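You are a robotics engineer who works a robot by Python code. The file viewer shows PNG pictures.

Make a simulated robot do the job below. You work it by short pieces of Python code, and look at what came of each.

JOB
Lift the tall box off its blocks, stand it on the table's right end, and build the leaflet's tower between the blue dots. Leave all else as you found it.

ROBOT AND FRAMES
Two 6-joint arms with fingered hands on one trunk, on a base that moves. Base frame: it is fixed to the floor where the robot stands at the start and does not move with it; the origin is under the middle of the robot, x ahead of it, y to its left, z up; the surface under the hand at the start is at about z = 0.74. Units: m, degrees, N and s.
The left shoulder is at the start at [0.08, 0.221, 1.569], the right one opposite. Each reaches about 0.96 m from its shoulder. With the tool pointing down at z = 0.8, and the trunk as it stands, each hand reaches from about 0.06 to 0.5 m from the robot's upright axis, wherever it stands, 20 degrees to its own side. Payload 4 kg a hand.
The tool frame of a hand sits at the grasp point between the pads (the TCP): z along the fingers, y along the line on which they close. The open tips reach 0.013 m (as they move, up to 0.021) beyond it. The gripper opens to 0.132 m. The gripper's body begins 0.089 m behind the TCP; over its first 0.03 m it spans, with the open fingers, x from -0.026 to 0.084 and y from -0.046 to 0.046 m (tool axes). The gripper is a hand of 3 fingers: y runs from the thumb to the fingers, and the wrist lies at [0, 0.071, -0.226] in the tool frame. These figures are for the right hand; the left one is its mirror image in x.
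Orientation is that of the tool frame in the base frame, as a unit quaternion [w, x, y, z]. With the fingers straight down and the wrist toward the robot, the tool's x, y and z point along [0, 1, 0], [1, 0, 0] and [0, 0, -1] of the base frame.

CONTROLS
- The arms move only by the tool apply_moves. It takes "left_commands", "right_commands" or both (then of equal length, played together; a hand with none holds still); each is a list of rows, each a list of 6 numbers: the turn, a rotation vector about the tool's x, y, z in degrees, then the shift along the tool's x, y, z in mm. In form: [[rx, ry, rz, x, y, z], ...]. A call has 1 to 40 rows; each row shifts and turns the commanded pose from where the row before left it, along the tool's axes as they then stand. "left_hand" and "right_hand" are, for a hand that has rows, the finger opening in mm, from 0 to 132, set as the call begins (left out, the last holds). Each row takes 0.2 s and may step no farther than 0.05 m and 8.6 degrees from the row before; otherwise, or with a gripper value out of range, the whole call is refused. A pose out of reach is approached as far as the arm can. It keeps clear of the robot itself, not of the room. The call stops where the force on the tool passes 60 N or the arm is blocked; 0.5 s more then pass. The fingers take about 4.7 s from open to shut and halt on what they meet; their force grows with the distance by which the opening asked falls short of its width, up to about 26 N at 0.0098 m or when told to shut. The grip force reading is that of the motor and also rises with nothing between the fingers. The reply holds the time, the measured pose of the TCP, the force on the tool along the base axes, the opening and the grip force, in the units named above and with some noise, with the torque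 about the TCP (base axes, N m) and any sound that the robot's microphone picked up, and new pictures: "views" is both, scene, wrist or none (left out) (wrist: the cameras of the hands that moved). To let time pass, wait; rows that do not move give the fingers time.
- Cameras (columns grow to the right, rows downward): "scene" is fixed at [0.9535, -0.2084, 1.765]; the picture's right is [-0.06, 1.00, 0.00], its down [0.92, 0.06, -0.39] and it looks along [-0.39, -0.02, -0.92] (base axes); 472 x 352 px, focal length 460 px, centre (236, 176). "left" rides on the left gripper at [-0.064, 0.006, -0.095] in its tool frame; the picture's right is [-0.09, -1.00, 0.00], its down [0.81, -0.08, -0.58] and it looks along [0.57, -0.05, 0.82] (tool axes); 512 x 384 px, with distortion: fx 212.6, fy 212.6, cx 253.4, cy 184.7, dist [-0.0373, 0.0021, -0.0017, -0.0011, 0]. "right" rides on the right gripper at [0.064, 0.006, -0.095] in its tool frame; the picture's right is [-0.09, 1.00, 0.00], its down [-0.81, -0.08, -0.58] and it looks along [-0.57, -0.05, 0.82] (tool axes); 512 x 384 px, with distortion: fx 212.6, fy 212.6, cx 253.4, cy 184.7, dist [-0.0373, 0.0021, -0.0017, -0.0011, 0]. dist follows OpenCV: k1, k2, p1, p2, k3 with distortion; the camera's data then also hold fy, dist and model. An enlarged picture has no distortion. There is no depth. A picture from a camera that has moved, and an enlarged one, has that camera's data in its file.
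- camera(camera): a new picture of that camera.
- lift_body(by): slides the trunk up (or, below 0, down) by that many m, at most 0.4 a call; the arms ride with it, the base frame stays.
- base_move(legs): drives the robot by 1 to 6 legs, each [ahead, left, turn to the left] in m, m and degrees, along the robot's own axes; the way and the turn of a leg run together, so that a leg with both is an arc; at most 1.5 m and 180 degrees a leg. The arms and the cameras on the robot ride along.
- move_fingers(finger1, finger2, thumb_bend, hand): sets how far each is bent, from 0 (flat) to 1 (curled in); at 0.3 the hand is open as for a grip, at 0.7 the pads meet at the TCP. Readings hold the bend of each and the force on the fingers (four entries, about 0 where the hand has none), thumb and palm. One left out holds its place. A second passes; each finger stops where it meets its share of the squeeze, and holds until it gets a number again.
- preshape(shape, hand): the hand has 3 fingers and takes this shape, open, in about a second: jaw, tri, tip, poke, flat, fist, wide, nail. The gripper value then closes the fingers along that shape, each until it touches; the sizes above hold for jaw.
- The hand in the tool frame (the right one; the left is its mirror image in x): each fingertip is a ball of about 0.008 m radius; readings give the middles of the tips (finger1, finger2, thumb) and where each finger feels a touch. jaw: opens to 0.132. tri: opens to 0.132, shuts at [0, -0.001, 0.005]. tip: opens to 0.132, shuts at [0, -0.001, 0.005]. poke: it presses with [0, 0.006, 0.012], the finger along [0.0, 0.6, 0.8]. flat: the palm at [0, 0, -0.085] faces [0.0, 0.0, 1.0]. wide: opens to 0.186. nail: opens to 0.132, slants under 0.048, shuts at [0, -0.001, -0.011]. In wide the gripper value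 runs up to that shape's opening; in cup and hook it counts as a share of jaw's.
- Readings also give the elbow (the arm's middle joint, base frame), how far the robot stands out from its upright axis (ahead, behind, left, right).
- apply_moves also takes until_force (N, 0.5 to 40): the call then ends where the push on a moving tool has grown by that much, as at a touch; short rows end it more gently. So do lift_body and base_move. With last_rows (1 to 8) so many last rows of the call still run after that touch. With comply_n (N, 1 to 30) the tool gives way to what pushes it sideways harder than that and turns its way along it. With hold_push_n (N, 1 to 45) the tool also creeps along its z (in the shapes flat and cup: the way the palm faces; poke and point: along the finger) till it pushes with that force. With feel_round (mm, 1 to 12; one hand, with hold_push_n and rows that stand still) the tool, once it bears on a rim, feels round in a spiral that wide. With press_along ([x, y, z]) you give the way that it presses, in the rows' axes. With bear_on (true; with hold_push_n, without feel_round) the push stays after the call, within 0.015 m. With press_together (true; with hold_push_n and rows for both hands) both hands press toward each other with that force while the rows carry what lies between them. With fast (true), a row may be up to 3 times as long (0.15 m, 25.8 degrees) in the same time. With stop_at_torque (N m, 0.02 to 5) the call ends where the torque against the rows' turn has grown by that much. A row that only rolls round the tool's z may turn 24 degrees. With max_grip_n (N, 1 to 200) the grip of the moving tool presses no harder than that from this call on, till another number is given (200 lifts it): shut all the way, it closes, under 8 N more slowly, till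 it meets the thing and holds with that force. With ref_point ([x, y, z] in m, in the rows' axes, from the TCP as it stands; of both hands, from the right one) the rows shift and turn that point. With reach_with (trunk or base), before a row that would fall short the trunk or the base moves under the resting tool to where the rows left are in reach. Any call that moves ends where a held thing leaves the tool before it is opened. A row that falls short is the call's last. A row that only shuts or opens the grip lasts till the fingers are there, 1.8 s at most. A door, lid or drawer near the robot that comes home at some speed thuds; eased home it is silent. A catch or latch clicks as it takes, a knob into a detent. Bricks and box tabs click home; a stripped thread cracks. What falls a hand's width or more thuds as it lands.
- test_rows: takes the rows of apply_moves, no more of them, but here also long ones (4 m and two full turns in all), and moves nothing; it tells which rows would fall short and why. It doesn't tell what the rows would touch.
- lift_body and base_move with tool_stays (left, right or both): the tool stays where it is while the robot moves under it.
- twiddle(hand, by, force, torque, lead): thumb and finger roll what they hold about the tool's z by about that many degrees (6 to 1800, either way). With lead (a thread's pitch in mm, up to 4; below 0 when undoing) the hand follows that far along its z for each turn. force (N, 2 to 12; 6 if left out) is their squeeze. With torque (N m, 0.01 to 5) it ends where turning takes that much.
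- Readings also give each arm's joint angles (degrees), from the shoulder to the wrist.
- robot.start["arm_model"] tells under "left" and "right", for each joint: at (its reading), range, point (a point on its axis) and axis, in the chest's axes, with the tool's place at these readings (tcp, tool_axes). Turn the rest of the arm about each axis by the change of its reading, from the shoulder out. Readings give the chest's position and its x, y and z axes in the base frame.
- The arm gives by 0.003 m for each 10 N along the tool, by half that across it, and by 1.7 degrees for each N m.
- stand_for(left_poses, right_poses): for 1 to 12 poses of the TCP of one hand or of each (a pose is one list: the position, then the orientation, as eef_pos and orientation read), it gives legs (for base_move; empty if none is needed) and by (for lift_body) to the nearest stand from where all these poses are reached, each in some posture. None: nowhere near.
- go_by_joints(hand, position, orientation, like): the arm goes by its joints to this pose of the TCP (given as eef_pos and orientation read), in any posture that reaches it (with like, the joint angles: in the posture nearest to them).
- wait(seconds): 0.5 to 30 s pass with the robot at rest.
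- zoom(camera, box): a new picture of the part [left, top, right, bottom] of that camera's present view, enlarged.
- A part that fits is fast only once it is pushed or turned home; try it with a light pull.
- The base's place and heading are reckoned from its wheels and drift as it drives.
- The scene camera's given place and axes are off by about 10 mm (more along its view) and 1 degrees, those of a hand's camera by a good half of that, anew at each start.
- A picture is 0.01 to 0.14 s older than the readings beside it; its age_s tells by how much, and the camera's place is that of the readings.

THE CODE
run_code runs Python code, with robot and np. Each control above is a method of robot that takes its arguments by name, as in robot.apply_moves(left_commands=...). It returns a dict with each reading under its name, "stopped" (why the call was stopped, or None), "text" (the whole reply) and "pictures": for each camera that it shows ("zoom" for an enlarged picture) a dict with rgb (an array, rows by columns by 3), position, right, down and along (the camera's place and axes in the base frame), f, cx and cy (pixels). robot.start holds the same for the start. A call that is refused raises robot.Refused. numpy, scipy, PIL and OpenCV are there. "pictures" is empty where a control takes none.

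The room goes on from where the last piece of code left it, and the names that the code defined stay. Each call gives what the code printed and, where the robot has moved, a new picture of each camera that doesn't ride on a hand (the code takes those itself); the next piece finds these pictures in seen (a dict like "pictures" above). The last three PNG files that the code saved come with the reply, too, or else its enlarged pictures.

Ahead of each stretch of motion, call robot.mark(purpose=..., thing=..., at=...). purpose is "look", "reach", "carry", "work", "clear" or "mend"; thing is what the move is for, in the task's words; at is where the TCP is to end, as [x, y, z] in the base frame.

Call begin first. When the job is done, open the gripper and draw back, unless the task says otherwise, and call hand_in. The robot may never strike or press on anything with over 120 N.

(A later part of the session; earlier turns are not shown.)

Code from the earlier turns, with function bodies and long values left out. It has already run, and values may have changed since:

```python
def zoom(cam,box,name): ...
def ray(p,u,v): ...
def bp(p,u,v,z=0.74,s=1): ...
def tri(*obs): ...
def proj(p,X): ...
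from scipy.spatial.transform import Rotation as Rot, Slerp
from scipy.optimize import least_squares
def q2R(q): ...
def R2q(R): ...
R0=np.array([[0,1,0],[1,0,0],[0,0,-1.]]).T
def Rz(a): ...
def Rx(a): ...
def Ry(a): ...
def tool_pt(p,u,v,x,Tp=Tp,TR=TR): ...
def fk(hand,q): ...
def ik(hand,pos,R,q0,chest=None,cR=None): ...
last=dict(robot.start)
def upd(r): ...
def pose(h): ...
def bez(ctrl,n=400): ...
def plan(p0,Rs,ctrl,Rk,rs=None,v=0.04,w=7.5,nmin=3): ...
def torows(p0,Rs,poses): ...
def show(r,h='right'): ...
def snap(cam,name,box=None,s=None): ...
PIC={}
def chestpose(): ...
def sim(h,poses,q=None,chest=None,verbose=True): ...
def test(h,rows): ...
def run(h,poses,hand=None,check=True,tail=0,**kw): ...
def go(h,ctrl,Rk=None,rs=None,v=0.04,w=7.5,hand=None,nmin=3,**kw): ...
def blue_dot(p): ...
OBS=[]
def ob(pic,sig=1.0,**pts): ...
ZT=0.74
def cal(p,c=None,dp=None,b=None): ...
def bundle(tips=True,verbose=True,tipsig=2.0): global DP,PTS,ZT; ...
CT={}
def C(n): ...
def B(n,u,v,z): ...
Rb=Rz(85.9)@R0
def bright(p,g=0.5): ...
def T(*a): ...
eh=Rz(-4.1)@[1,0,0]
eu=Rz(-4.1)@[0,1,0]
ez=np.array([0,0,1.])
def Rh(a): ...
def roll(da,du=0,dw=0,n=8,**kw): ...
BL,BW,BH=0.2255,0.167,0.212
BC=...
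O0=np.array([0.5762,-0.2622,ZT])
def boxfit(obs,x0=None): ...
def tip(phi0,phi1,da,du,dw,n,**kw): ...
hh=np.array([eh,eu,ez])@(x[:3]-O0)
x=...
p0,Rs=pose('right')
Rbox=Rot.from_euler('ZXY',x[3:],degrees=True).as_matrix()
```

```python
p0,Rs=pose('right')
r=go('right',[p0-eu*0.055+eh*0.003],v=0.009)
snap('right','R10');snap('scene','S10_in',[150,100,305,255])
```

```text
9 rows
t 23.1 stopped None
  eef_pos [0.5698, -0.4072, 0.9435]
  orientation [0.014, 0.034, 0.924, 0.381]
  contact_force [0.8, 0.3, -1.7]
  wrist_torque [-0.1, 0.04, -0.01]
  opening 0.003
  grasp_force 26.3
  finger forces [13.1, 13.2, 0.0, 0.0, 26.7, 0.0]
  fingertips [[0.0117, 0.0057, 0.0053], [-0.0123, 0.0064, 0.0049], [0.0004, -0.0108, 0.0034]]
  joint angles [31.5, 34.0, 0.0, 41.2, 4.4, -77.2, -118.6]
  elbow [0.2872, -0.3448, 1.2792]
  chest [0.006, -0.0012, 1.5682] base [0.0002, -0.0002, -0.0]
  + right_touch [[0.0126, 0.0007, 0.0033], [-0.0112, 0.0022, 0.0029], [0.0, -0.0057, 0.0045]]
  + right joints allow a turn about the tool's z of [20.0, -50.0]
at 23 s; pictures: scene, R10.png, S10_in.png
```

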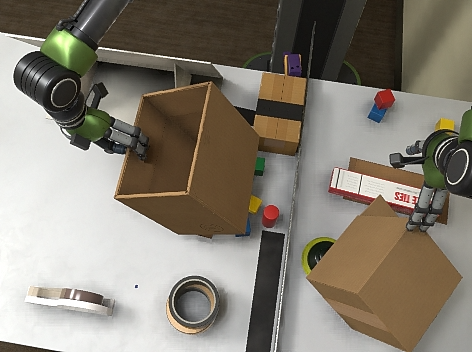

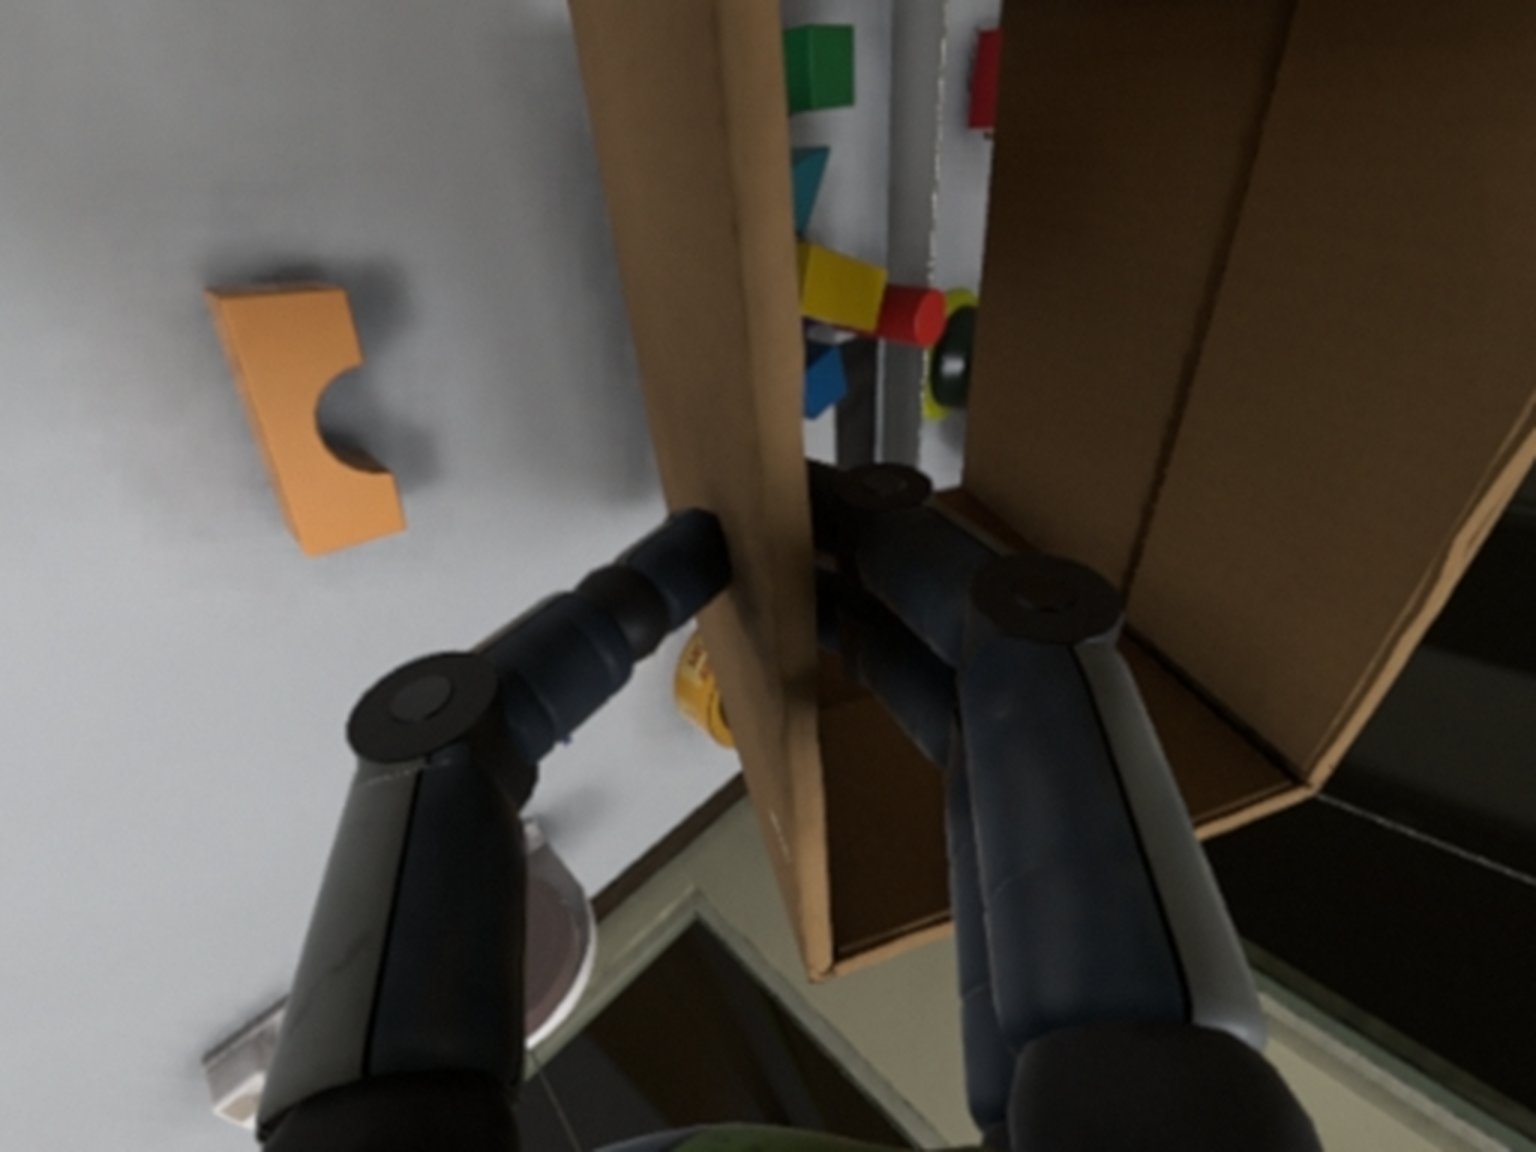

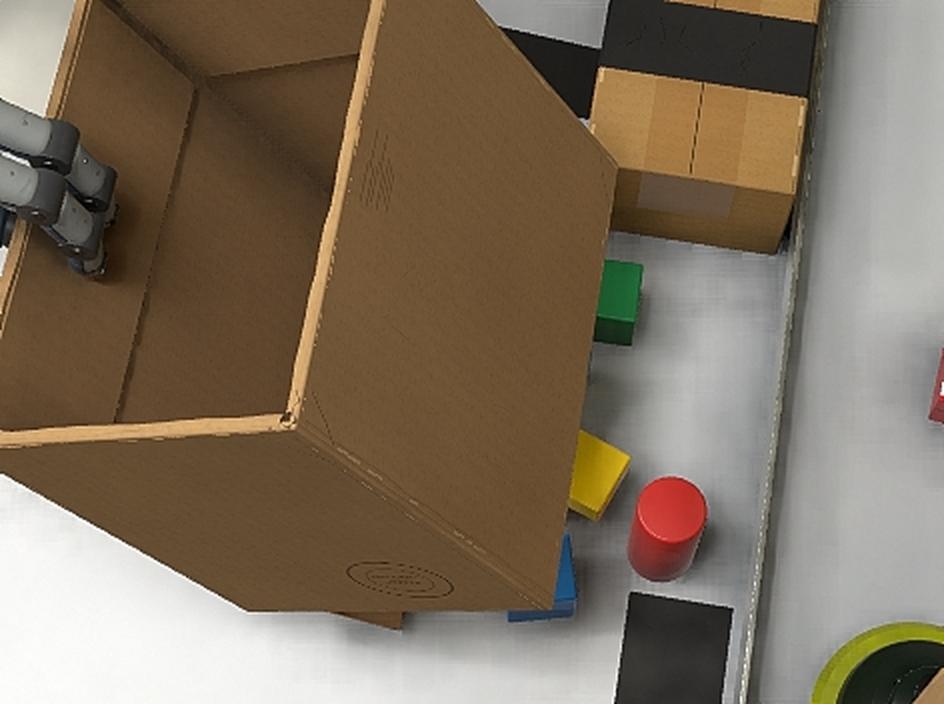

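```python
x=boxfit([('R10','tfr',(814,984)),('R10','tfl',(1316,793)),('S10_in','tfl',(295,431)),('S10_in','bnl',(618,161)),('S10_in','bfr',(248,610)),('S10_in','bfl',(552,610))])
p0,Rs=pose('right');Rbox=Rot.from_euler('ZXY',x[3:],degrees=True).as_matrix();BOXT=(Rs.T@(x[:3]-p0),Rs.T@Rbox)
print('flap tip',B('S10_in',402,630,ZT+.002),'yellow',B('S10_in',631,455,ZT+.051),B('S10_in',600,512,ZT+.051))
q=last['right_joint angles']
for roll_ in (17,5):
  for pos in [(0.56,-0.55,1.06),(0.56,-0.6,1.06),(0.5,-0.6,0.917),(0.5,-0.65,0.917),(0.45,-0.65,0.917),(0.45,-0.7,0.917),(0.42,-0.72,0.917)]:
    qq,e,pts=ik('right',pos,Rh(roll_)@Rb,q);print(roll_,pos,qq.round(0),round(e,4))
ql=last['left_joint angles']
for pitch in (10,20,30):
  for pos in [(0.36,0.08,1.10),(0.36,0.0,1.08),(0.42,0.05,1.1)]:
    qq,e,pts=ik('left',pos,Ry(-pitch)@Rz(-95)@R0,ql);print(pitch,pos,qq.round(0),round(e,4),pts[3],pts[5])
```

```text
box origin [ 0.5783 -0.3238  0.7835] h,u,w [ 0.0065 -0.0613  0.0446] yaw,tilt,pitch [-4.5 29.   0.3] res 1.2
flap tip [ 0.6844 -0.2595  0.7409] yellow [ 0.5999 -0.1517  0.7899] [ 0.6308 -0.1655  0.7899]
17 (0.56, -0.55, 1.06) [  34.   33.    0.   67.  -20.  -88. -122.] 0.0
17 (0.56, -0.6, 1.06) [  38.   39.    0.   56.  -19.  -83. -124.] 0.0
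17 (0.5, -0.6, 0.917) [  42.   35.    0.   40.  -21.  -61. -120.] 0.0
17 (0.5, -0.65, 0.917) [  46.   49.    0.   12.  -24.  -47. -117.] 0.0054
17 (0.45, -0.65, 0.917) [  49.   35.    0.   39.  -19.  -59. -127.] 0.0
17 (0.45, -0.7, 0.917) [  52.   49.    0.   12.  -22.  -45. -125.] 0.0083
17 (0.42, -0.72, 0.917) [  56.   49.    0.   12.  -21.  -44. -129.] 0.0074
5 (0.56, -0.55, 1.06) [  30.   29.    0.   73.  -31.  -86. -118.] 0.0
5 (0.56, -0.6, 1.06) [  34.   34.    0.   65.  -30.  -81. -120.] 0.0
5 (0.5, -0.6, 0.917) [  38.   28.    0.   51.  -33.  -62. -112.] 0.0
5 (0.5, -0.65, 0.917) [  42.   37.    0.   35.  -34.  -54. -112.] 0.0
5 (0.45, -0.65, 0.917) [  45.   27.    0.   52.  -30.  -58. -120.] 0.0
5 (0.45, -0.7, 0.917) [  49.   37.    0.   35.  -32.  -50. -119.] 0.0
5 (0.42, -0.72, 0.917) [  53.   36.    0.   37.  -30.  -49. -123.] 0.0
10 (0.36, 0.08, 1.1) [ -40.   54.    0.    2.  -39. -115.  -51.] 0.2137 [0.3272 0.0102 1.3761] [ 0.5257 -0.159   1.1517]
10 (0.36, 0.0, 1.08) [ -50.   55.    0.    2.  -35. -115.  -40.] 0.1729 [ 0.2904 -0.0326  1.3843] [ 0.4606 -0.2376  1.1666]
10 (0.42, 0.05, 1.1) [ -39.   58.    0.    2.  -40. -115.  -51.] 0.1745 [0.3419 0.0058 1.4024] [ 0.5566 -0.1707  1.1994]
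20 (0.36, 0.08, 1.1) [ -47.   51.    0.    2.  -44. -115.  -34.] 0.2264 [ 0.2967 -0.0084  1.3613] [ 0.4685 -0.1904  1.1251]
20 (0.36, 0.0, 1.08) [ -56.   53.    0.    2.  -39. -115.  -24.] 0.1824 [ 0.2601 -0.0455  1.3709] [ 0.404  -0.2588  1.1424]
20 (0.42, 0.05, 1.1) [ -44.   56.    0.    2.  -45. -115.  -37.] 0.1881 [ 0.318  -0.0112  1.3897] [ 0.5112 -0.1997  1.1763]
30 (0.36, 0.08, 1.1) [ -55.   46.    0.    2.  -48. -115.   -8.] 0.2321 [ 0.2489 -0.0203  1.3323] [ 0.3788 -0.2061  1.0734]
30 (0.36, 0.0, 1.08) [ -62.   49.    0.    2.  -44. -115.   -5.] 0.1856 [ 0.2229 -0.0514  1.3497] [ 0.3349 -0.2652  1.1044]
30 (0.42, 0.05, 1.1) [ -47.   -6.    0.  119.  -56. -115.  -61.] 0.0 [0.0795 0.2218 1.191 ] [ 0.3019 -0.0204  1.2923]
at 23 s; pictures: none, as the robot has not moved
```

```python
g=[-30,10,0,100,-50,-100,-70]
for pitch in (20,30,40):
  for pos in [(0.36,0.05,1.08),(0.36,-0.05,1.08),(0.42,0.05,1.08),(0.42,0.0,1.08),(0.45,0.1,1.08)]:
    Rl=Ry(-pitch)@Rz(-95)@R0
    qq,e,pts=ik('left',pos,Rl,g);print(pitch,pos,qq.round(0),round(e,4),pts[3],pts[5],'cam',pos+Rl@CT['left']['position'])
```

```text
20 (0.36, 0.05, 1.08) [ -49.  -13.    0.  124.  -48. -115.  -61.] 0.0238 [0.0504 0.2552 1.1937] [0.2691 0.0044 1.2813] cam [0.2682 0.0497 1.1476]
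20 (0.36, -0.05, 1.08) [ -58.   -4.    0.  113.  -46. -115.  -53.] 0.0459 [0.0879 0.2086 1.1912] [ 0.2649 -0.0753  1.2716] cam [ 0.2682 -0.0503  1.1476]
20 (0.42, 0.05, 1.08) [ -43.   -4.    0.  116.  -50. -115.  -67.] 0.0085 [0.0903 0.2116 1.1912] [ 0.3332 -0.0128  1.2863] cam [0.3282 0.0497 1.1476]
20 (0.42, 0.0, 1.08) [ -48.   -0.    0.  111.  -49. -115.  -62.] 0.0199 [0.1054 0.1933 1.1928] [ 0.329  -0.0527  1.2814] cam [ 0.3282 -0.0003  1.1476]
20 (0.45, 0.1, 1.08) [ -34.   -3.    0.  116.  -49. -111.  -73.] 0.0 [0.0929 0.2125 1.1913] [0.3671 0.0296 1.2899] cam [0.3582 0.0997 1.1476]
30 (0.36, 0.05, 1.08) [ -55.  -15.    0.  123.  -54. -115.  -52.] 0.0118 [0.0472 0.2683 1.1954] [ 0.2398 -0.0073  1.2686] cam [0.2579 0.0497 1.1306]
30 (0.36, -0.05, 1.08) [ -63.   -5.    0.  113.  -52. -115.  -46.] 0.034 [0.0833 0.215  1.191 ] [ 0.2368 -0.0852  1.2597] cam [ 0.2579 -0.0503  1.1306]
30 (0.42, 0.05, 1.08) [ -47.   -7.    0.  117.  -55. -113.  -58.] 0.0 [0.0758 0.2258 1.191 ] [ 0.3019 -0.0204  1.2723] cam [0.3179 0.0497 1.1306]
30 (0.42, 0.0, 1.08) [ -52.   -2.    0.  111.  -55. -115.  -54.] 0.0052 [0.0962 0.2003 1.1918] [ 0.3004 -0.0654  1.2702] cam [ 0.3179 -0.0003  1.1306]
30 (0.45, 0.1, 1.08) [ -37.   -9.    0.  119.  -53. -105.  -64.] 0.0 [0.0657 0.232  1.1914] [0.3319 0.0296 1.2723] cam [0.3479 0.0997 1.1306]
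40 (0.36, 0.05, 1.08) [ -61.  -16.    0.  121.  -59. -115.  -41.] 0.0034 [0.0469 0.2821 1.1975] [ 0.2103 -0.0165  1.2481] cam [0.2506 0.0497 1.1121]
40 (0.36, -0.05, 1.08) [ -68.   -6.    0.  110.  -59. -115.  -37.] 0.0246 [0.0803 0.2209 1.191 ] [ 0.2096 -0.094   1.2411] cam [ 0.2506 -0.0503  1.1121]
40 (0.42, 0.05, 1.08) [ -52.  -11.    0.  116.  -59. -108.  -47.] 0.0 [0.0604 0.2463 1.1923] [ 0.2703 -0.0204  1.2489] cam [0.3106 0.0497 1.1121]
40 (0.42, 0.0, 1.08) [ -57.   -4.    0.  110.  -60. -113.  -45.] 0.0 [0.085  0.2137 1.1911] [ 0.2703 -0.0704  1.2489] cam [ 0.3106 -0.0003  1.1121]
40 (0.45, 0.1, 1.08) [-41. -13.   0. 119. -58. -99. -52.] 0.0 [0.044  0.2525 1.194 ] [0.3003 0.0296 1.2489] cam [0.3406 0.0997 1.1121]
at 23 s; pictures: none, as the robot has not moved
```

```python
TY=-5.2
ea=Rz(TY)@[1,0,0];eb=Rz(TY)@[0,1,0]
def ab(a,b,z): return ea*a+eb*b+ez*z
def toab(p): p=np.array(p);return np.stack([p@ea,p@eb,p[...,2]],-1)
for yaw in (-100,-120):
 for pitch in (10,25):
  for pos in [ab(0.22,0.15,1.0),ab(0.25,0.15,1.0),ab(0.25,0.1,1.02)]:
    Rl=Rz(yaw+90)@Ry(-pitch)@Rz(-90)@R0
    qq,e,pts=ik('left',pos,Rl,g);print(yaw,pitch,pos,qq.round(0),round(e,4),pts[3],pts[5],'cam',toab(pos+Rl@CT['left']['position']))
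pl,Rl0=pose('left')
Rl=Rz(-20)@Ry(-20)@Rz(-90)@R0
PL=plan(pl,Rl0,[pl+[-0.01,0,0.03],(0.45,0.125,1.02),ab(0.24,0.15,1.0)],[Ry(-10)@Rz(-12)@R0,Ry(-20)@Rz(-60)@R0,Rl],[0,0.04,0.35,1])
sim('left',PL);print(test('left',torows(pl,Rl0,PL))['text'])
for p,R in PL[:7]:print((p+np.array(last['left_fingertips'])@R.T)[:2].ravel())
```

```text
-100 10 [0.2327 0.1294 1.    ] [ -56.  -31.    0.  127.  -37. -115.  -51.] 0.0038 [-0.0115  0.3559  1.2282] [0.182  0.0715 1.2218] cam [0.1414 0.1508 1.0825]
-100 10 [0.2626 0.1267 1.    ] [ -50.  -27.    0.  125.  -39. -114.  -57.] 0.0 [-0.0091  0.3277  1.2177] [0.2118 0.0639 1.2222] cam [0.1714 0.1508 1.0825]
-100 10 [0.258  0.0769 1.02  ] [ -55.  -25.    0.  126.  -37. -115.  -54.] 0.0214 [0.0103 0.3226 1.2118] [0.2049 0.0401 1.2377] cam [0.1714 0.1008 1.1025]
-100 25 [0.2327 0.1294 1.    ] [ -72.  -36.    0.  126.  -40. -115.  -28.] 0.0 [0.0225 0.4021 1.2425] [0.1266 0.0764 1.2045] cam [0.1228 0.1524 1.0594]
-100 25 [0.2626 0.1267 1.    ] [ -63.  -34.    0.  125.  -43. -109.  -36.] 0.0 [-0.0009  0.3781  1.2351] [0.1564 0.0736 1.2045] cam [0.1528 0.1524 1.0594]
-100 25 [0.258  0.0769 1.02  ] [ -68.  -28.    0.  125.  -43. -115.  -36.] 0.0097 [0.0266 0.3553 1.2199] [0.1543 0.0358 1.2232] cam [0.1528 0.1024 1.0794]
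-120 10 [0.2327 0.1294 1.    ] [ -58.  -35.    0.  129.  -40. -103.  -64.] 0.0 [-0.0185  0.3793  1.2405] [0.1635 0.0878 1.2222] cam [0.1464 0.1776 1.0825]
-120 10 [0.2626 0.1267 1.    ] [-50. -32.   0. 127. -41. -99. -71.] 0.0 [-0.0266  0.3496  1.2301] [0.1933 0.085  1.2222] cam [0.1764 0.1776 1.0825]
-120 10 [0.258  0.0769 1.02  ] [ -60.  -26.    0.  127.  -42. -110.  -68.] 0.0 [0.0159 0.3313 1.2133] [0.1888 0.0353 1.2422] cam [0.1764 0.1276 1.1025]
-120 25 [0.2327 0.1294 1.    ] [-72. -43.   0. 129. -45. -98. -40.] 0.0 [0.0095 0.4373 1.2676] [0.1148 0.1159 1.2045] cam [0.1295 0.1855 1.0594]
-120 25 [0.2626 0.1267 1.    ] [-59. -40.   0. 128. -46. -90. -50.] 0.0 [-0.0295  0.405   1.2579] [0.1447 0.1131 1.2045] cam [0.1595 0.1855 1.0594]
-120 25 [0.258  0.0769 1.02  ] [ -69.  -34.    0.  128.  -46. -102.  -49.] 0.0 [0.0181 0.3849 1.2343] [0.1402 0.0633 1.2245] cam [0.1595 0.1355 1.0794]
1 [0.621 0.11  0.988] [ -11.   45.    0.   31.    6. -115.   10.] 0.0
2 [0.618 0.11  0.991] [ -11.   43.    0.   36.    3. -115.    7.] 0.0083
3 [0.613 0.111 0.995] [ -12.   36.    0.   48.   -1. -115.    2.] 0.0175
4 [0.599 0.112 1.001] [ -14.   28.    0.   61.   -6. -115.   -4.] 0.027
5 [0.582 0.113 1.005] [ -15.   22.    0.   72.  -11. -115.  -11.] 0.0316
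6 [0.566 0.114 1.007] [ -16.   17.    0.   80.  -16. -115.  -18.] 0.0312
7 [0.549 0.115 1.009] [ -18.   13.    0.   86.  -21. -115.  -24.] 0.0275
8 [0.532 0.116 1.011] [ -20.   10.    0.   91.  -25. -115.  -30.] 0.0213
9 [0.515 0.117 1.011] [ -21.    7.    0.   95.  -29. -115.  -36.] 0.0134
10 [0.498 0.118 1.012] [ -23.    4.    0.   99.  -33. -115.  -41.] 0.0041
11 [0.464 0.12  1.012] [ -26.   -2.    0.  105.  -36. -114.  -46.] 0.0
12 [0.429 0.122 1.012] [ -29.   -8.    0.  111.  -38. -112.  -50.] 0.0
13 [0.394 0.124 1.011] [ -32.  -14.    0.  116.  -39. -109.  -53.] 0.0
14 [0.358 0.125 1.009] [ -37.  -20.    0.  120.  -40. -106.  -54.] 0.0
15 [0.323 0.126 1.006] [ -43.  -26.    0.  123.  -42. -104.  -54.] 0.0
16 [0.288 0.127 1.003] [ -50.  -31.    0.  126.  -42. -103.  -52.] 0.0
17 [0.264 0.127 1.001] [ -57.  -34.    0.  127.  -43. -103.  -50.] 0.0
18 [0.253 0.128 1.   ] [ -61.  -36.    0.  127.  -43. -104.  -48.] 0.0
left hand would fall short: row 2, 3, 4, 5, 6, 7, 8, 9, 10, 11, 12, 13, 14, 15 (row 2: joint 5 at its end (1 is at the shoulder); short by 0.005 m and 4.0 degrees; another posture of the arm reaches the last pose; with reach_with the robot looks for a place from which the rows are in reach)
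left fingertips at the last pose, as now bent (base frame): [[0.215, 0.064, 0.991], [0.237, 0.056, 1.0], [0.277, 0.2, 0.996]]
[0.6945 0.0953 0.9843 0.6952 0.1191 0.9856]
[0.6906 0.0909 0.9916 0.6928 0.1146 0.9931]
[0.6827 0.0845 1.0011 0.6869 0.1079 1.0029]
[0.6653 0.0776 1.0082 0.6721 0.1003 1.0109]
[0.6442 0.071  1.0125 0.6535 0.0926 1.016 ]
[0.6219 0.065  1.0151 0.6336 0.0852 1.0195]
[0.5987 0.0596 1.0166 0.6126 0.0782 1.0219]
at 23 s; pictures: scene
```

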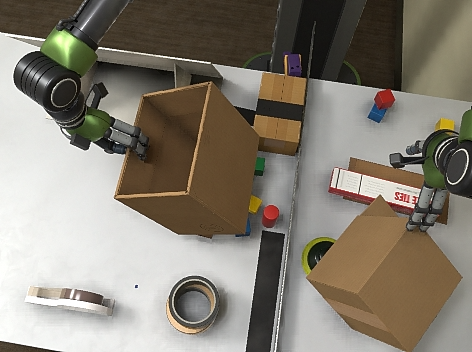

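```python
from scipy.spatial import ConvexHull
def seg(a,b,r,n=None,r2=None):
    a=np.array(a,float);b=np.array(b,float);n=n or max(2,int(np.linalg.norm(b-a)/(r*0.7))+1)
    return np.c_[np.linspace(a,b,n),np.linspace(r,r2 or r,n)]
def handsph(h,op):
    t=op/2+0.008;k=op/0.132;pip=np.interp(op,[0,0.03,0.07,0.132],[0.036,0.046,0.056,0.056]);dip=np.interp(op,[0,0.07,0.132],[0.023,0.053,0.065]);S_=[]
    for x,sg in((0.012,1),(-0.012,1),(0,-1)):
        S_+=[seg((x,sg*t,0.005),(x,sg*dip,-0.018),0.008,4,0.010),seg((x,sg*dip,-0.018),(x,sg*pip,-0.045),0.011,3,0.012),seg((x,sg*pip,-0.045),(x,sg*0.033,-0.095),0.013,5)]
    S_+=[np.array([[0,-0.018,-0.115,0.03],[0,0.018,-0.115,0.03],[0,0.005,-0.145,0.045],[0.071,0.006,-0.103,0.019],[0.05,0.006,-0.125,0.012]]),seg((0,0.025,-0.172),(0,0.071,-0.226),0.048,3,0.055)]
    A=np.vstack(S_)
    if h=='left':A[:,0]*=-1
    return A
def armsph(h,q,chest,cR,op):
    p,R,pts=fk(h,q);p=cR@p+chest;R=cR@R;pts=pts@cR.T+chest
    A=handsph(h,op);A[:,:3]=A[:,:3]@R.T+p
    d=pts[4]-pts[5];d/=np.linalg.norm(d)
    return np.vstack([A,[[*pts[5],0.072]],seg(pts[5],pts[5]+d*0.08,0.06),seg(pts[5]+d*0.1,pts[4],0.048),seg(pts[4],pts[3],0.065),seg(pts[3],pts[1],0.065)])
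def hull(P):
    return np.unique(ConvexHull(np.array(P,float)).equations.round(7),axis=0)
def abbox(a0,a1,b0,b1,z1,z0=0.72): return hull([ab(a,b,z) for a in(a0,a1) for b in(b0,b1) for z in(z0,z1)])
def clear(Sp,obst):
    return {k:float(((Sp[:,:3]@E[:,:3].T+E[:,3]).max(1)-Sp[:,3]).min()) for k,E in obst.items()}
print('small box',[toab(B('S10_in',u,v,z)) for u,v,z in[(780,254,ZT),(796,195,0.81),(796,195,0.82)]],toab(B('S0',790,218,0.815)),toab(B('S0',918,236,0.815)))
print('rolls',toab(B('S0',583,903,0.83)),'dispenser',toab(B('S0',80,900,ZT+.03)),toab(B('S0',345,900,ZT)))
bb=[np.array([0.6785,0.1138,0.9672]),np.array([0.8208,0.0156,0.9486]),T(('L0',745,122),('Z4',563,251))[0],T(('L0',365,612),('Z4',790,305))[0]]
print(bb)
e1=bb[1]-bb[0];e2=bb[2]-bb[0];e3=np.cross(e1,e2);e3*=0.2/np.linalg.norm(e3)*np.sign(e3[1])
OB=dict(table=abbox(0.226,0.997,-1.113,0.415,ZT,0.69),
 stand=hull([ab(a,b,z) for b in(-0.245,-0.67) for a,z in((0.25,0.73),(0.25,0.76),(0.40,1.003),(0.415,1.003),(0.466,0.745),(0.466,0.73))]),
 smallbox=abbox(0.28,0.485,-0.15,-0.035,0.82),rail=abbox(0.07,1.2,-0.03,-0.015,0.80),rolls=abbox(0.80,0.94,-0.275,-0.145,0.84),disp=abbox(0.86,0.93,-0.58,-0.37,0.86),
 bigbox=hull([bb[0]+i*e1+j*e2+k*e3 for i in(0,1) for j in(0,1) for k in(0,1)]),wall=abbox(-1,2,0.42,0.6,2.5,0))
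def check(h,poses,op,q=None,chest=None,obst=None,off=np.zeros(3)):
    c,cR=chestpose();c=c if chest is None else chest;out=sim(h,poses,q,c,False);m={}
    for i,(qq,e,pts) in enumerate(out):
        for k,v in clear(armsph(h,qq,c+off,cR,op),obst or OB).items():
            if k not in m or v<m[k][0]:m[k]=(round(v,4),i+1)
    Q=np.array([o[0] for o in out]);print(h,len(poses),'rows; ik err',round(max(o[1] for o in out),4),'qmin',Q.min(0).round(0),'qmax',Q.max(0).round(0),'\n clear',{k:v for k,v in m.items() if v[0]<0.06});return out
def jplan(h,qs,v=0.04,w=7.5,jw=14,n=None,goal=None,start=None,chest=None):
    c,cR=chestpose();c=c if chest is None else chest;Q=bez(qs,200);F=[fk(h,q) for q in Q];Pg=np.array([cR@f[0]+c for f in F]);Rg=Rot.from_matrix([cR@f[1] for f in F])
    p0,Rs=pose(h) if start is None else start;t=np.linspace(0,1,200)[:,None]
    dp0=p0-Pg[0];dr0=(Rot.from_matrix(Rs)*Rg[0].inv()).as_rotvec()
    dp1,dr1=(goal[0]-Pg[-1],(Rot.from_matrix(goal[1])*Rg[-1].inv()).as_rotvec()) if goal else (dp0,dr0)
    Pg=Pg+dp0*(1-t)+dp1*t;Rg=Rot.from_rotvec(dr0*(1-t)+dr1*t)*Rg
    cst=np.max([np.linalg.norm(np.diff(Pg,axis=0),axis=1)/v,np.degrees((Rg[:-1].inv()*Rg[1:]).magnitude())/w,np.abs(np.diff(Q,axis=0)).max(1)/jw],0);cst=np.r_[0,np.cumsum(cst+1e-9)]
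    for k in range(n or 3,400):
        sp=np.minimum(1,np.minimum(np.arange(1,k+1),np.arange(k,0,-1))/3.0)
        if sp.sum()>=cst[-1]:break
    u=np.interp(np.cumsum(sp)/sp.sum()*cst[-1],cst,t[:,0]);sl=Slerp(t[:,0],Rg)
    return [(np.array([np.interp(x,t[:,0],Pg[:,i]) for i in range(3)]),sl(min(x,1)).as_matrix()) for x in u]
Rl=Ry(-5)@Rz(-100)@R0;gl=ab(0.47,0.24,1.06)
qe,e,_=ik('left',gl,Rl,g);print(qe,e)
ql=np.array(last['left_joint angles']);qm=ql+[0,1.5,0,6,-3,1.5,-12]
PL=jplan('left',[ql,qm,qe],goal=(gl,Rl));o=check('left',PL,0.132)
c,cR=chestpose();print([round(clear(armsph('left',q,c,cR,.132),OB)['bigbox'],4) for q in [ql]+[x[0] for x in o]])
print(test('left',torows(pl,Rl0,PL))['text'])
p0,Rs=pose('right')
PR=plan(p0,Rs,[(0.575,-0.385,1.02),(0.575,-0.36,1.085),(0.57,-0.48,1.07),(0.555,-0.59,1.06)],[Rh(22)@Rb,Rh(16)@Rb],[0,0.4,1],v=0.025,nmin=len(PL))
check('right',PR,0.004);print(test('right',torows(p0,Rs,PR))['text'])
for p,R in PR:print(p,'hinge',toab(p+R@BOXT[0]),'left near',toab(p+R@(BOXT[0]+BOXT[1]@BC['bnl'])))
```

```text
small box [array([ 0.4634, -0.0313,  0.7389]), array([ 0.4638, -0.033 ,  0.81  ]), array([ 0.4691, -0.034 ,  0.82  ])] [ 0.2872 -0.1418  0.815 ] [ 0.2862 -0.0352  0.815 ]
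rolls [ 0.8586 -0.2016  0.83  ] dispenser [ 0.9065 -0.5533  0.7689] [ 0.8735 -0.3792  0.7389]
[array([0.6785, 0.1138, 0.9672]), array([0.8208, 0.0156, 0.9486]), array([0.6321, 0.0514, 0.8261]), array([0.7034, 0.1362, 0.9785])]
[ -14.0064    2.8555    0.      108.3617  -42.8167 -104.7459  -98.0266] 2.1972342847759134e-16
left 17 rows; ik err 0.0 qmin [ -14.    3.    0.   24.  -43. -112.  -98.] qmax [ -10.   49.    0.  108.    6. -105.    9.] 
 clear {'bigbox': (0.0112, 1)}
[0.0067, 0.0112, 0.0191, 0.0248, 0.0281, 0.0367, 0.0356, 0.0369, 0.0479, 0.0588, 0.0692, 0.0791, 0.086, 0.0959, 0.103, 0.121, 0.1461, 0.1591]
every row is in reach
left fingertips at the last pose, as now bent (base frame): [[0.463, 0.128, 1.054], [0.487, 0.124, 1.056], [0.501, 0.273, 1.057]]
right 17 rows; ik err 0.0 qmin [  22.   24.    0.   44.  -20. -100. -124.] qmax [  37.   37.    0.   82.    3.  -79. -110.] 
 clear {}
every row is in reach
right fingertips at the last pose, as now bent (base frame): [[0.544, -0.581, 1.056], [0.568, -0.583, 1.056], [0.555, -0.599, 1.053]]
[ 0.5703 -0.4052  0.9504] hinge [ 0.6056 -0.2715  0.7886] left near [ 0.4911 -0.1254  0.8669]
[ 0.5712 -0.4011  0.9643] hinge [ 0.6062 -0.2746  0.7991] left near [ 0.4916 -0.1252  0.8708]
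[ 0.5724 -0.395   0.9851] hinge [ 0.607  -0.2796  0.8154] left near [ 0.4923 -0.1258  0.8769]
[ 0.5734 -0.3893  1.006 ] hinge [ 0.6077 -0.2852  0.8326] left near [ 0.4929 -0.1277  0.8836]
[ 0.5742 -0.3847  1.0272] hinge [ 0.6083 -0.2921  0.8508] left near [ 0.4933 -0.1316  0.8911]
[ 0.5744 -0.3841  1.0488] hinge [ 0.6087 -0.3033  0.8702] left near [ 0.4936 -0.1406  0.8996]
[ 0.5737 -0.3969  1.0653] hinge [ 0.6094 -0.328   0.8853] left near [ 0.4942 -0.1637  0.9038]
[ 0.5726 -0.4178  1.0706] hinge [ 0.6102 -0.351   0.8904] left near [ 0.495  -0.1865  0.9069]
[ 0.5712 -0.4394  1.0715] hinge [ 0.6108 -0.3748  0.8913] left near [ 0.4956 -0.2101  0.9058]
[ 0.5695 -0.461   1.0709] hinge [ 0.6111 -0.3986  0.8905] left near [ 0.4959 -0.2337  0.9031]
[ 0.5676 -0.4826  1.0696] hinge [ 0.6112 -0.4223  0.8891] left near [ 0.496  -0.2573  0.8998]
[ 0.5654 -0.5042  1.0679] hinge [ 0.611  -0.4461  0.8873] left near [ 0.4959 -0.281   0.896 ]
[ 0.5631 -0.5257  1.0659] hinge [ 0.6107 -0.4698  0.8853] left near [ 0.4955 -0.3046  0.8921]
[ 0.5605 -0.5471  1.064 ] hinge [ 0.6101 -0.4935  0.8833] left near [ 0.495  -0.3282  0.8882]
[ 0.5578 -0.5686  1.062 ] hinge [ 0.6094 -0.5172  0.8814] left near [ 0.4943 -0.3519  0.8842]
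[ 0.556  -0.5829  1.0607] hinge [ 0.6089 -0.533   0.8801] left near [ 0.4937 -0.3677  0.8816]
[ 0.555 -0.59   1.06 ] hinge [ 0.6086 -0.5409  0.8794] left near [ 0.4934 -0.3756  0.8804]
at 23 s; pictures: scene
```

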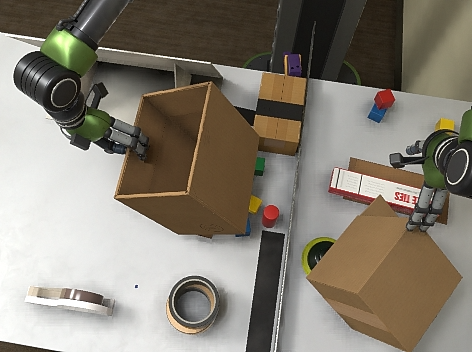

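```python
def run2(PLp,PRp,**kw):
    n=max(len(PLp),len(PRp));a={}
    for h,Pp in(('left',PLp),('right',PRp)):
        rows=torows(*pose(h),Pp);a[h+'_commands']=rows+[[0.]*6]*(n-len(rows))
    t=robot.test_rows(**a)
    if 'every row is in reach' not in t: print('NOT RUN',t['text']);raise RuntimeError('reach')
    r=upd(robot.apply_moves(**a,**kw));show(r,'left');show(r,'right');return r
robot.mark(purpose='carry',thing='tall box',at=[float(v) for v in ab(0.55,-1.05,0.917)])
r=run2(PL,PR)
snap('right','R11');snap('left','L11');snap('scene','S11_blk',[212,145,302,245])
```

```text
t 27.8 stopped None
  eef_pos [0.4866, 0.1974, 1.0605]
  orientation [-0.001, 0.995, -0.086, 0.045]
  contact_force [0.1, -0.6, 0.1]
  wrist_torque [0.01, 0.03, 0.02]
  opening 0.132
  grasp_force 0.1
  finger forces [0.0, 0.1, 0.1, 0.0, 0.0, 0.1]
  fingertips [[-0.0125, 0.0738, 0.0052], [0.0113, 0.0738, 0.0041], [0.0005, -0.0737, 0.0041]]
  joint angles [-13.6, 1.9, 0.0, 109.7, -42.4, -104.7, -98.2]
  elbow [0.1268, 0.2094, 1.1958]
  chest [0.0038, -0.0018, 1.5688] base [0.0002, -0.0002, -0.0]
  + right_touch [[0.0121, 0.0008, 0.0037], [-0.0114, 0.0017, 0.0031], [0.0005, -0.0047, 0.0048]]
  + left joints allow a turn about the tool's z of [70.0, -10.0]
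  + right joints allow a turn about the tool's z of [60.0, -40.0]
t 27.8 stopped None
  eef_pos [0.5541, -0.5891, 1.0596]
  orientation [0.006, 0.032, 0.99, 0.136]
  contact_force [-0.2, 0.0, -1.4]
  wrist_torque [-0.09, -0.01, 0.0]
  opening 0.0031
  grasp_force 25.8
  finger forces [12.9, 13.1, 0.0, 0.0, 26.0, 0.0]
  fingertips [[0.0117, 0.0057, 0.0053], [-0.0123, 0.0064, 0.0049], [0.0004, -0.0108, 0.0034]]
  joint angles [37.4, 35.5, 0.0, 62.9, -20.0, -84.4, -124.0]
  elbow [0.2799, -0.3707, 1.2881]
  chest [0.0038, -0.0018, 1.5688] base [0.0002, -0.0002, -0.0]
  + right_touch [[0.0121, 0.0008, 0.0037], [-0.0114, 0.0017, 0.0031], [0.0005, -0.0047, 0.0048]]
  + left joints allow a turn about the tool's z of [70.0, -10.0]
  + right joints allow a turn about the tool's z of [60.0, -40.0]
at 28 s; pictures: scene, R11.png, L11.png, S11_blk.png
```

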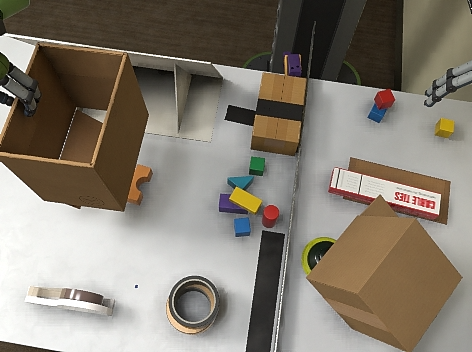

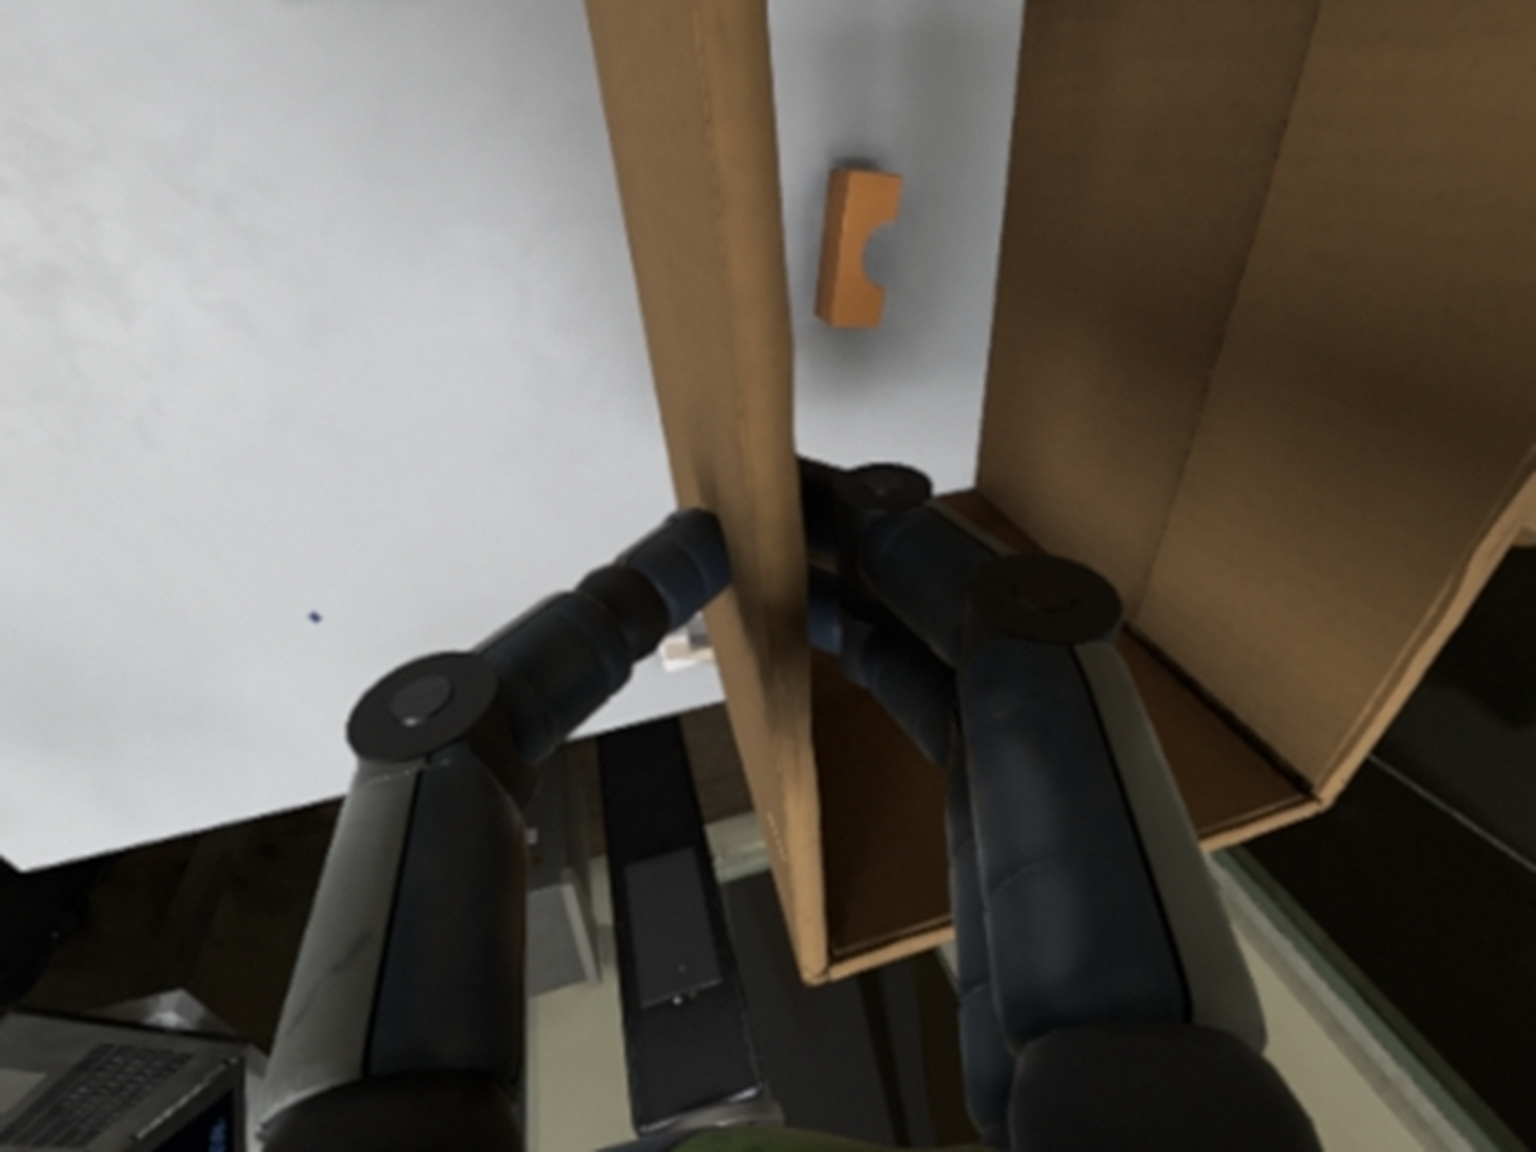

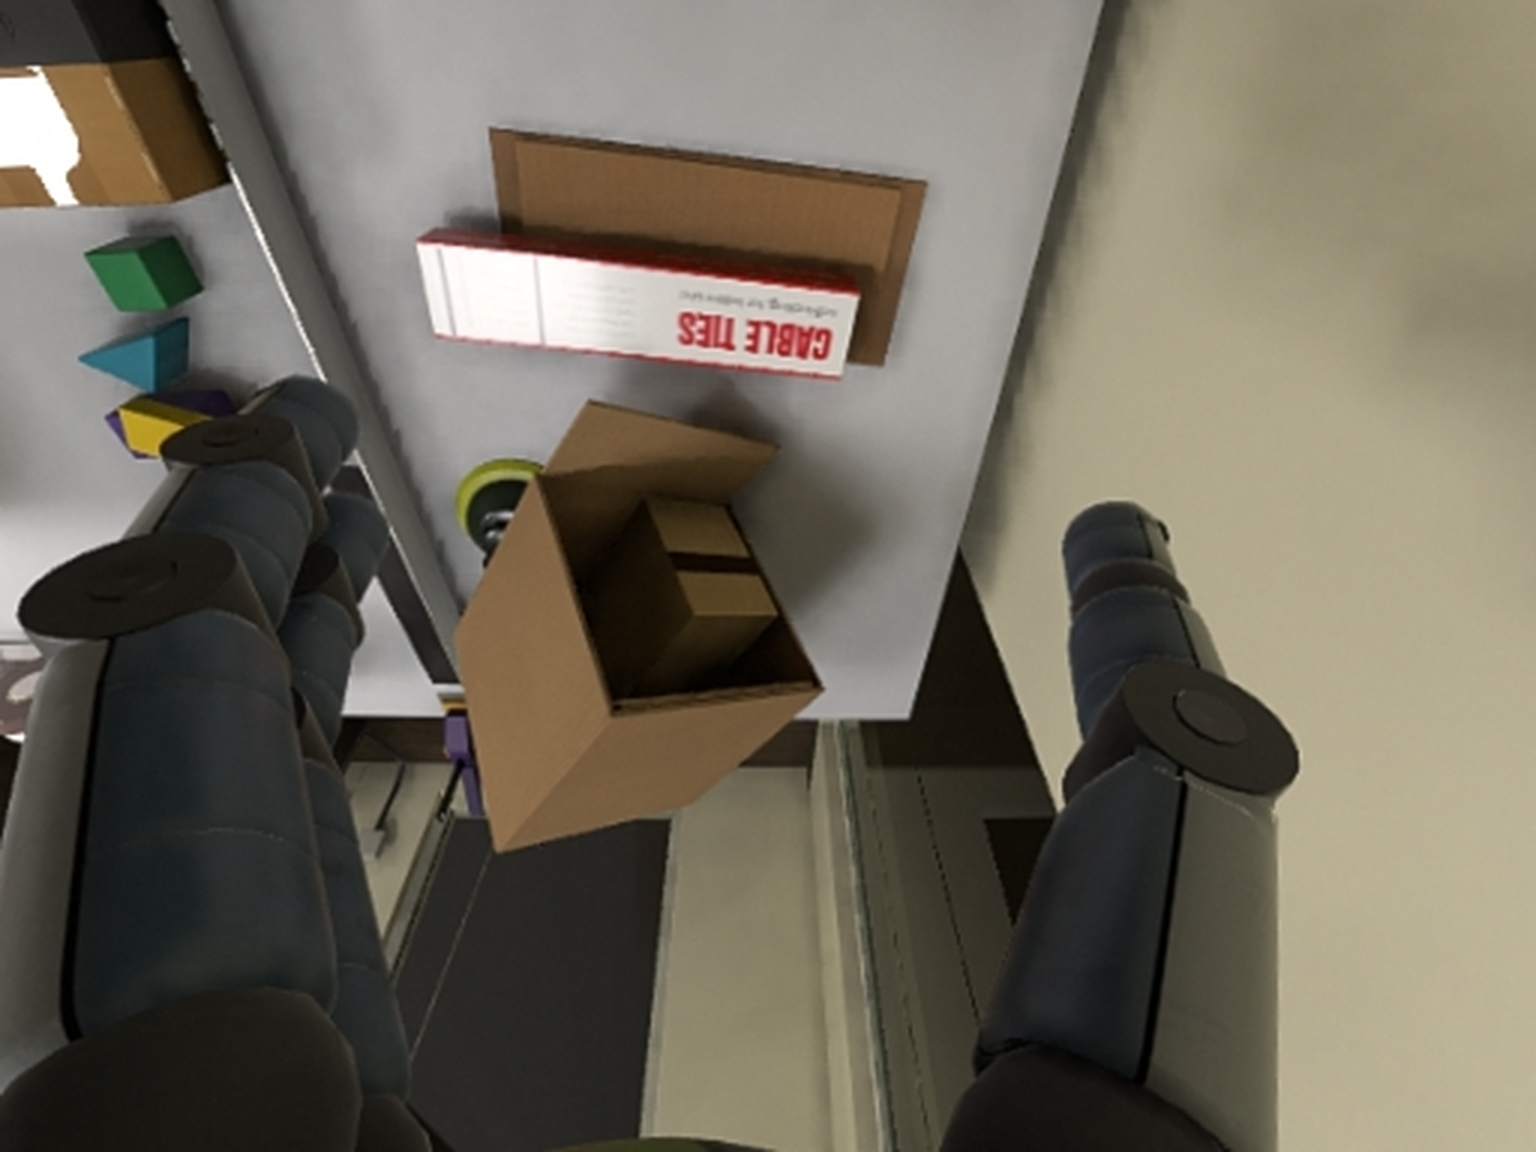

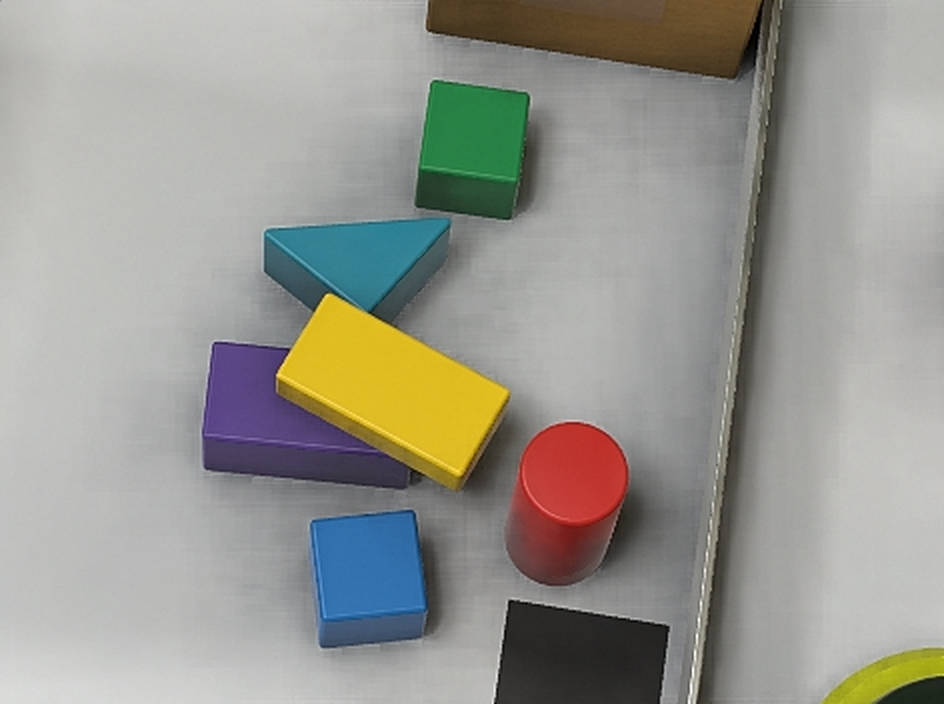

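```python
snap('right','R11_dotC',[62,174,147,238]);c_,a_=blue_dot(PIC['R11_dotC']);OBS.append(('R11_dotC','T_dotC',c_[0]+.5,c_[1]+.5,1.0));print(bp(C('R11_dotC'),*c_,ZT),PTS['T_dotC'])
print('table corner',toab(B('R11',22,871,ZT)))
snap('right','R11_arch',[235,45,335,120]);snap('left','L11_blk',[10,70,110,145])
snap('scene','S11_box',[0,35,170,225]);snap('scene','S11_ties',[322,140,462,240]);snap('left','L11_ties',[130,20,320,162])
```

```text
[ 0.7314 -0.8572  0.7389] [ 0.732  -0.8621  0.7389]
table corner [ 0.9914 -1.1014  0.7389]
at 28 s; pictures: S11_box.png, S11_ties.png, L11_ties.png
```

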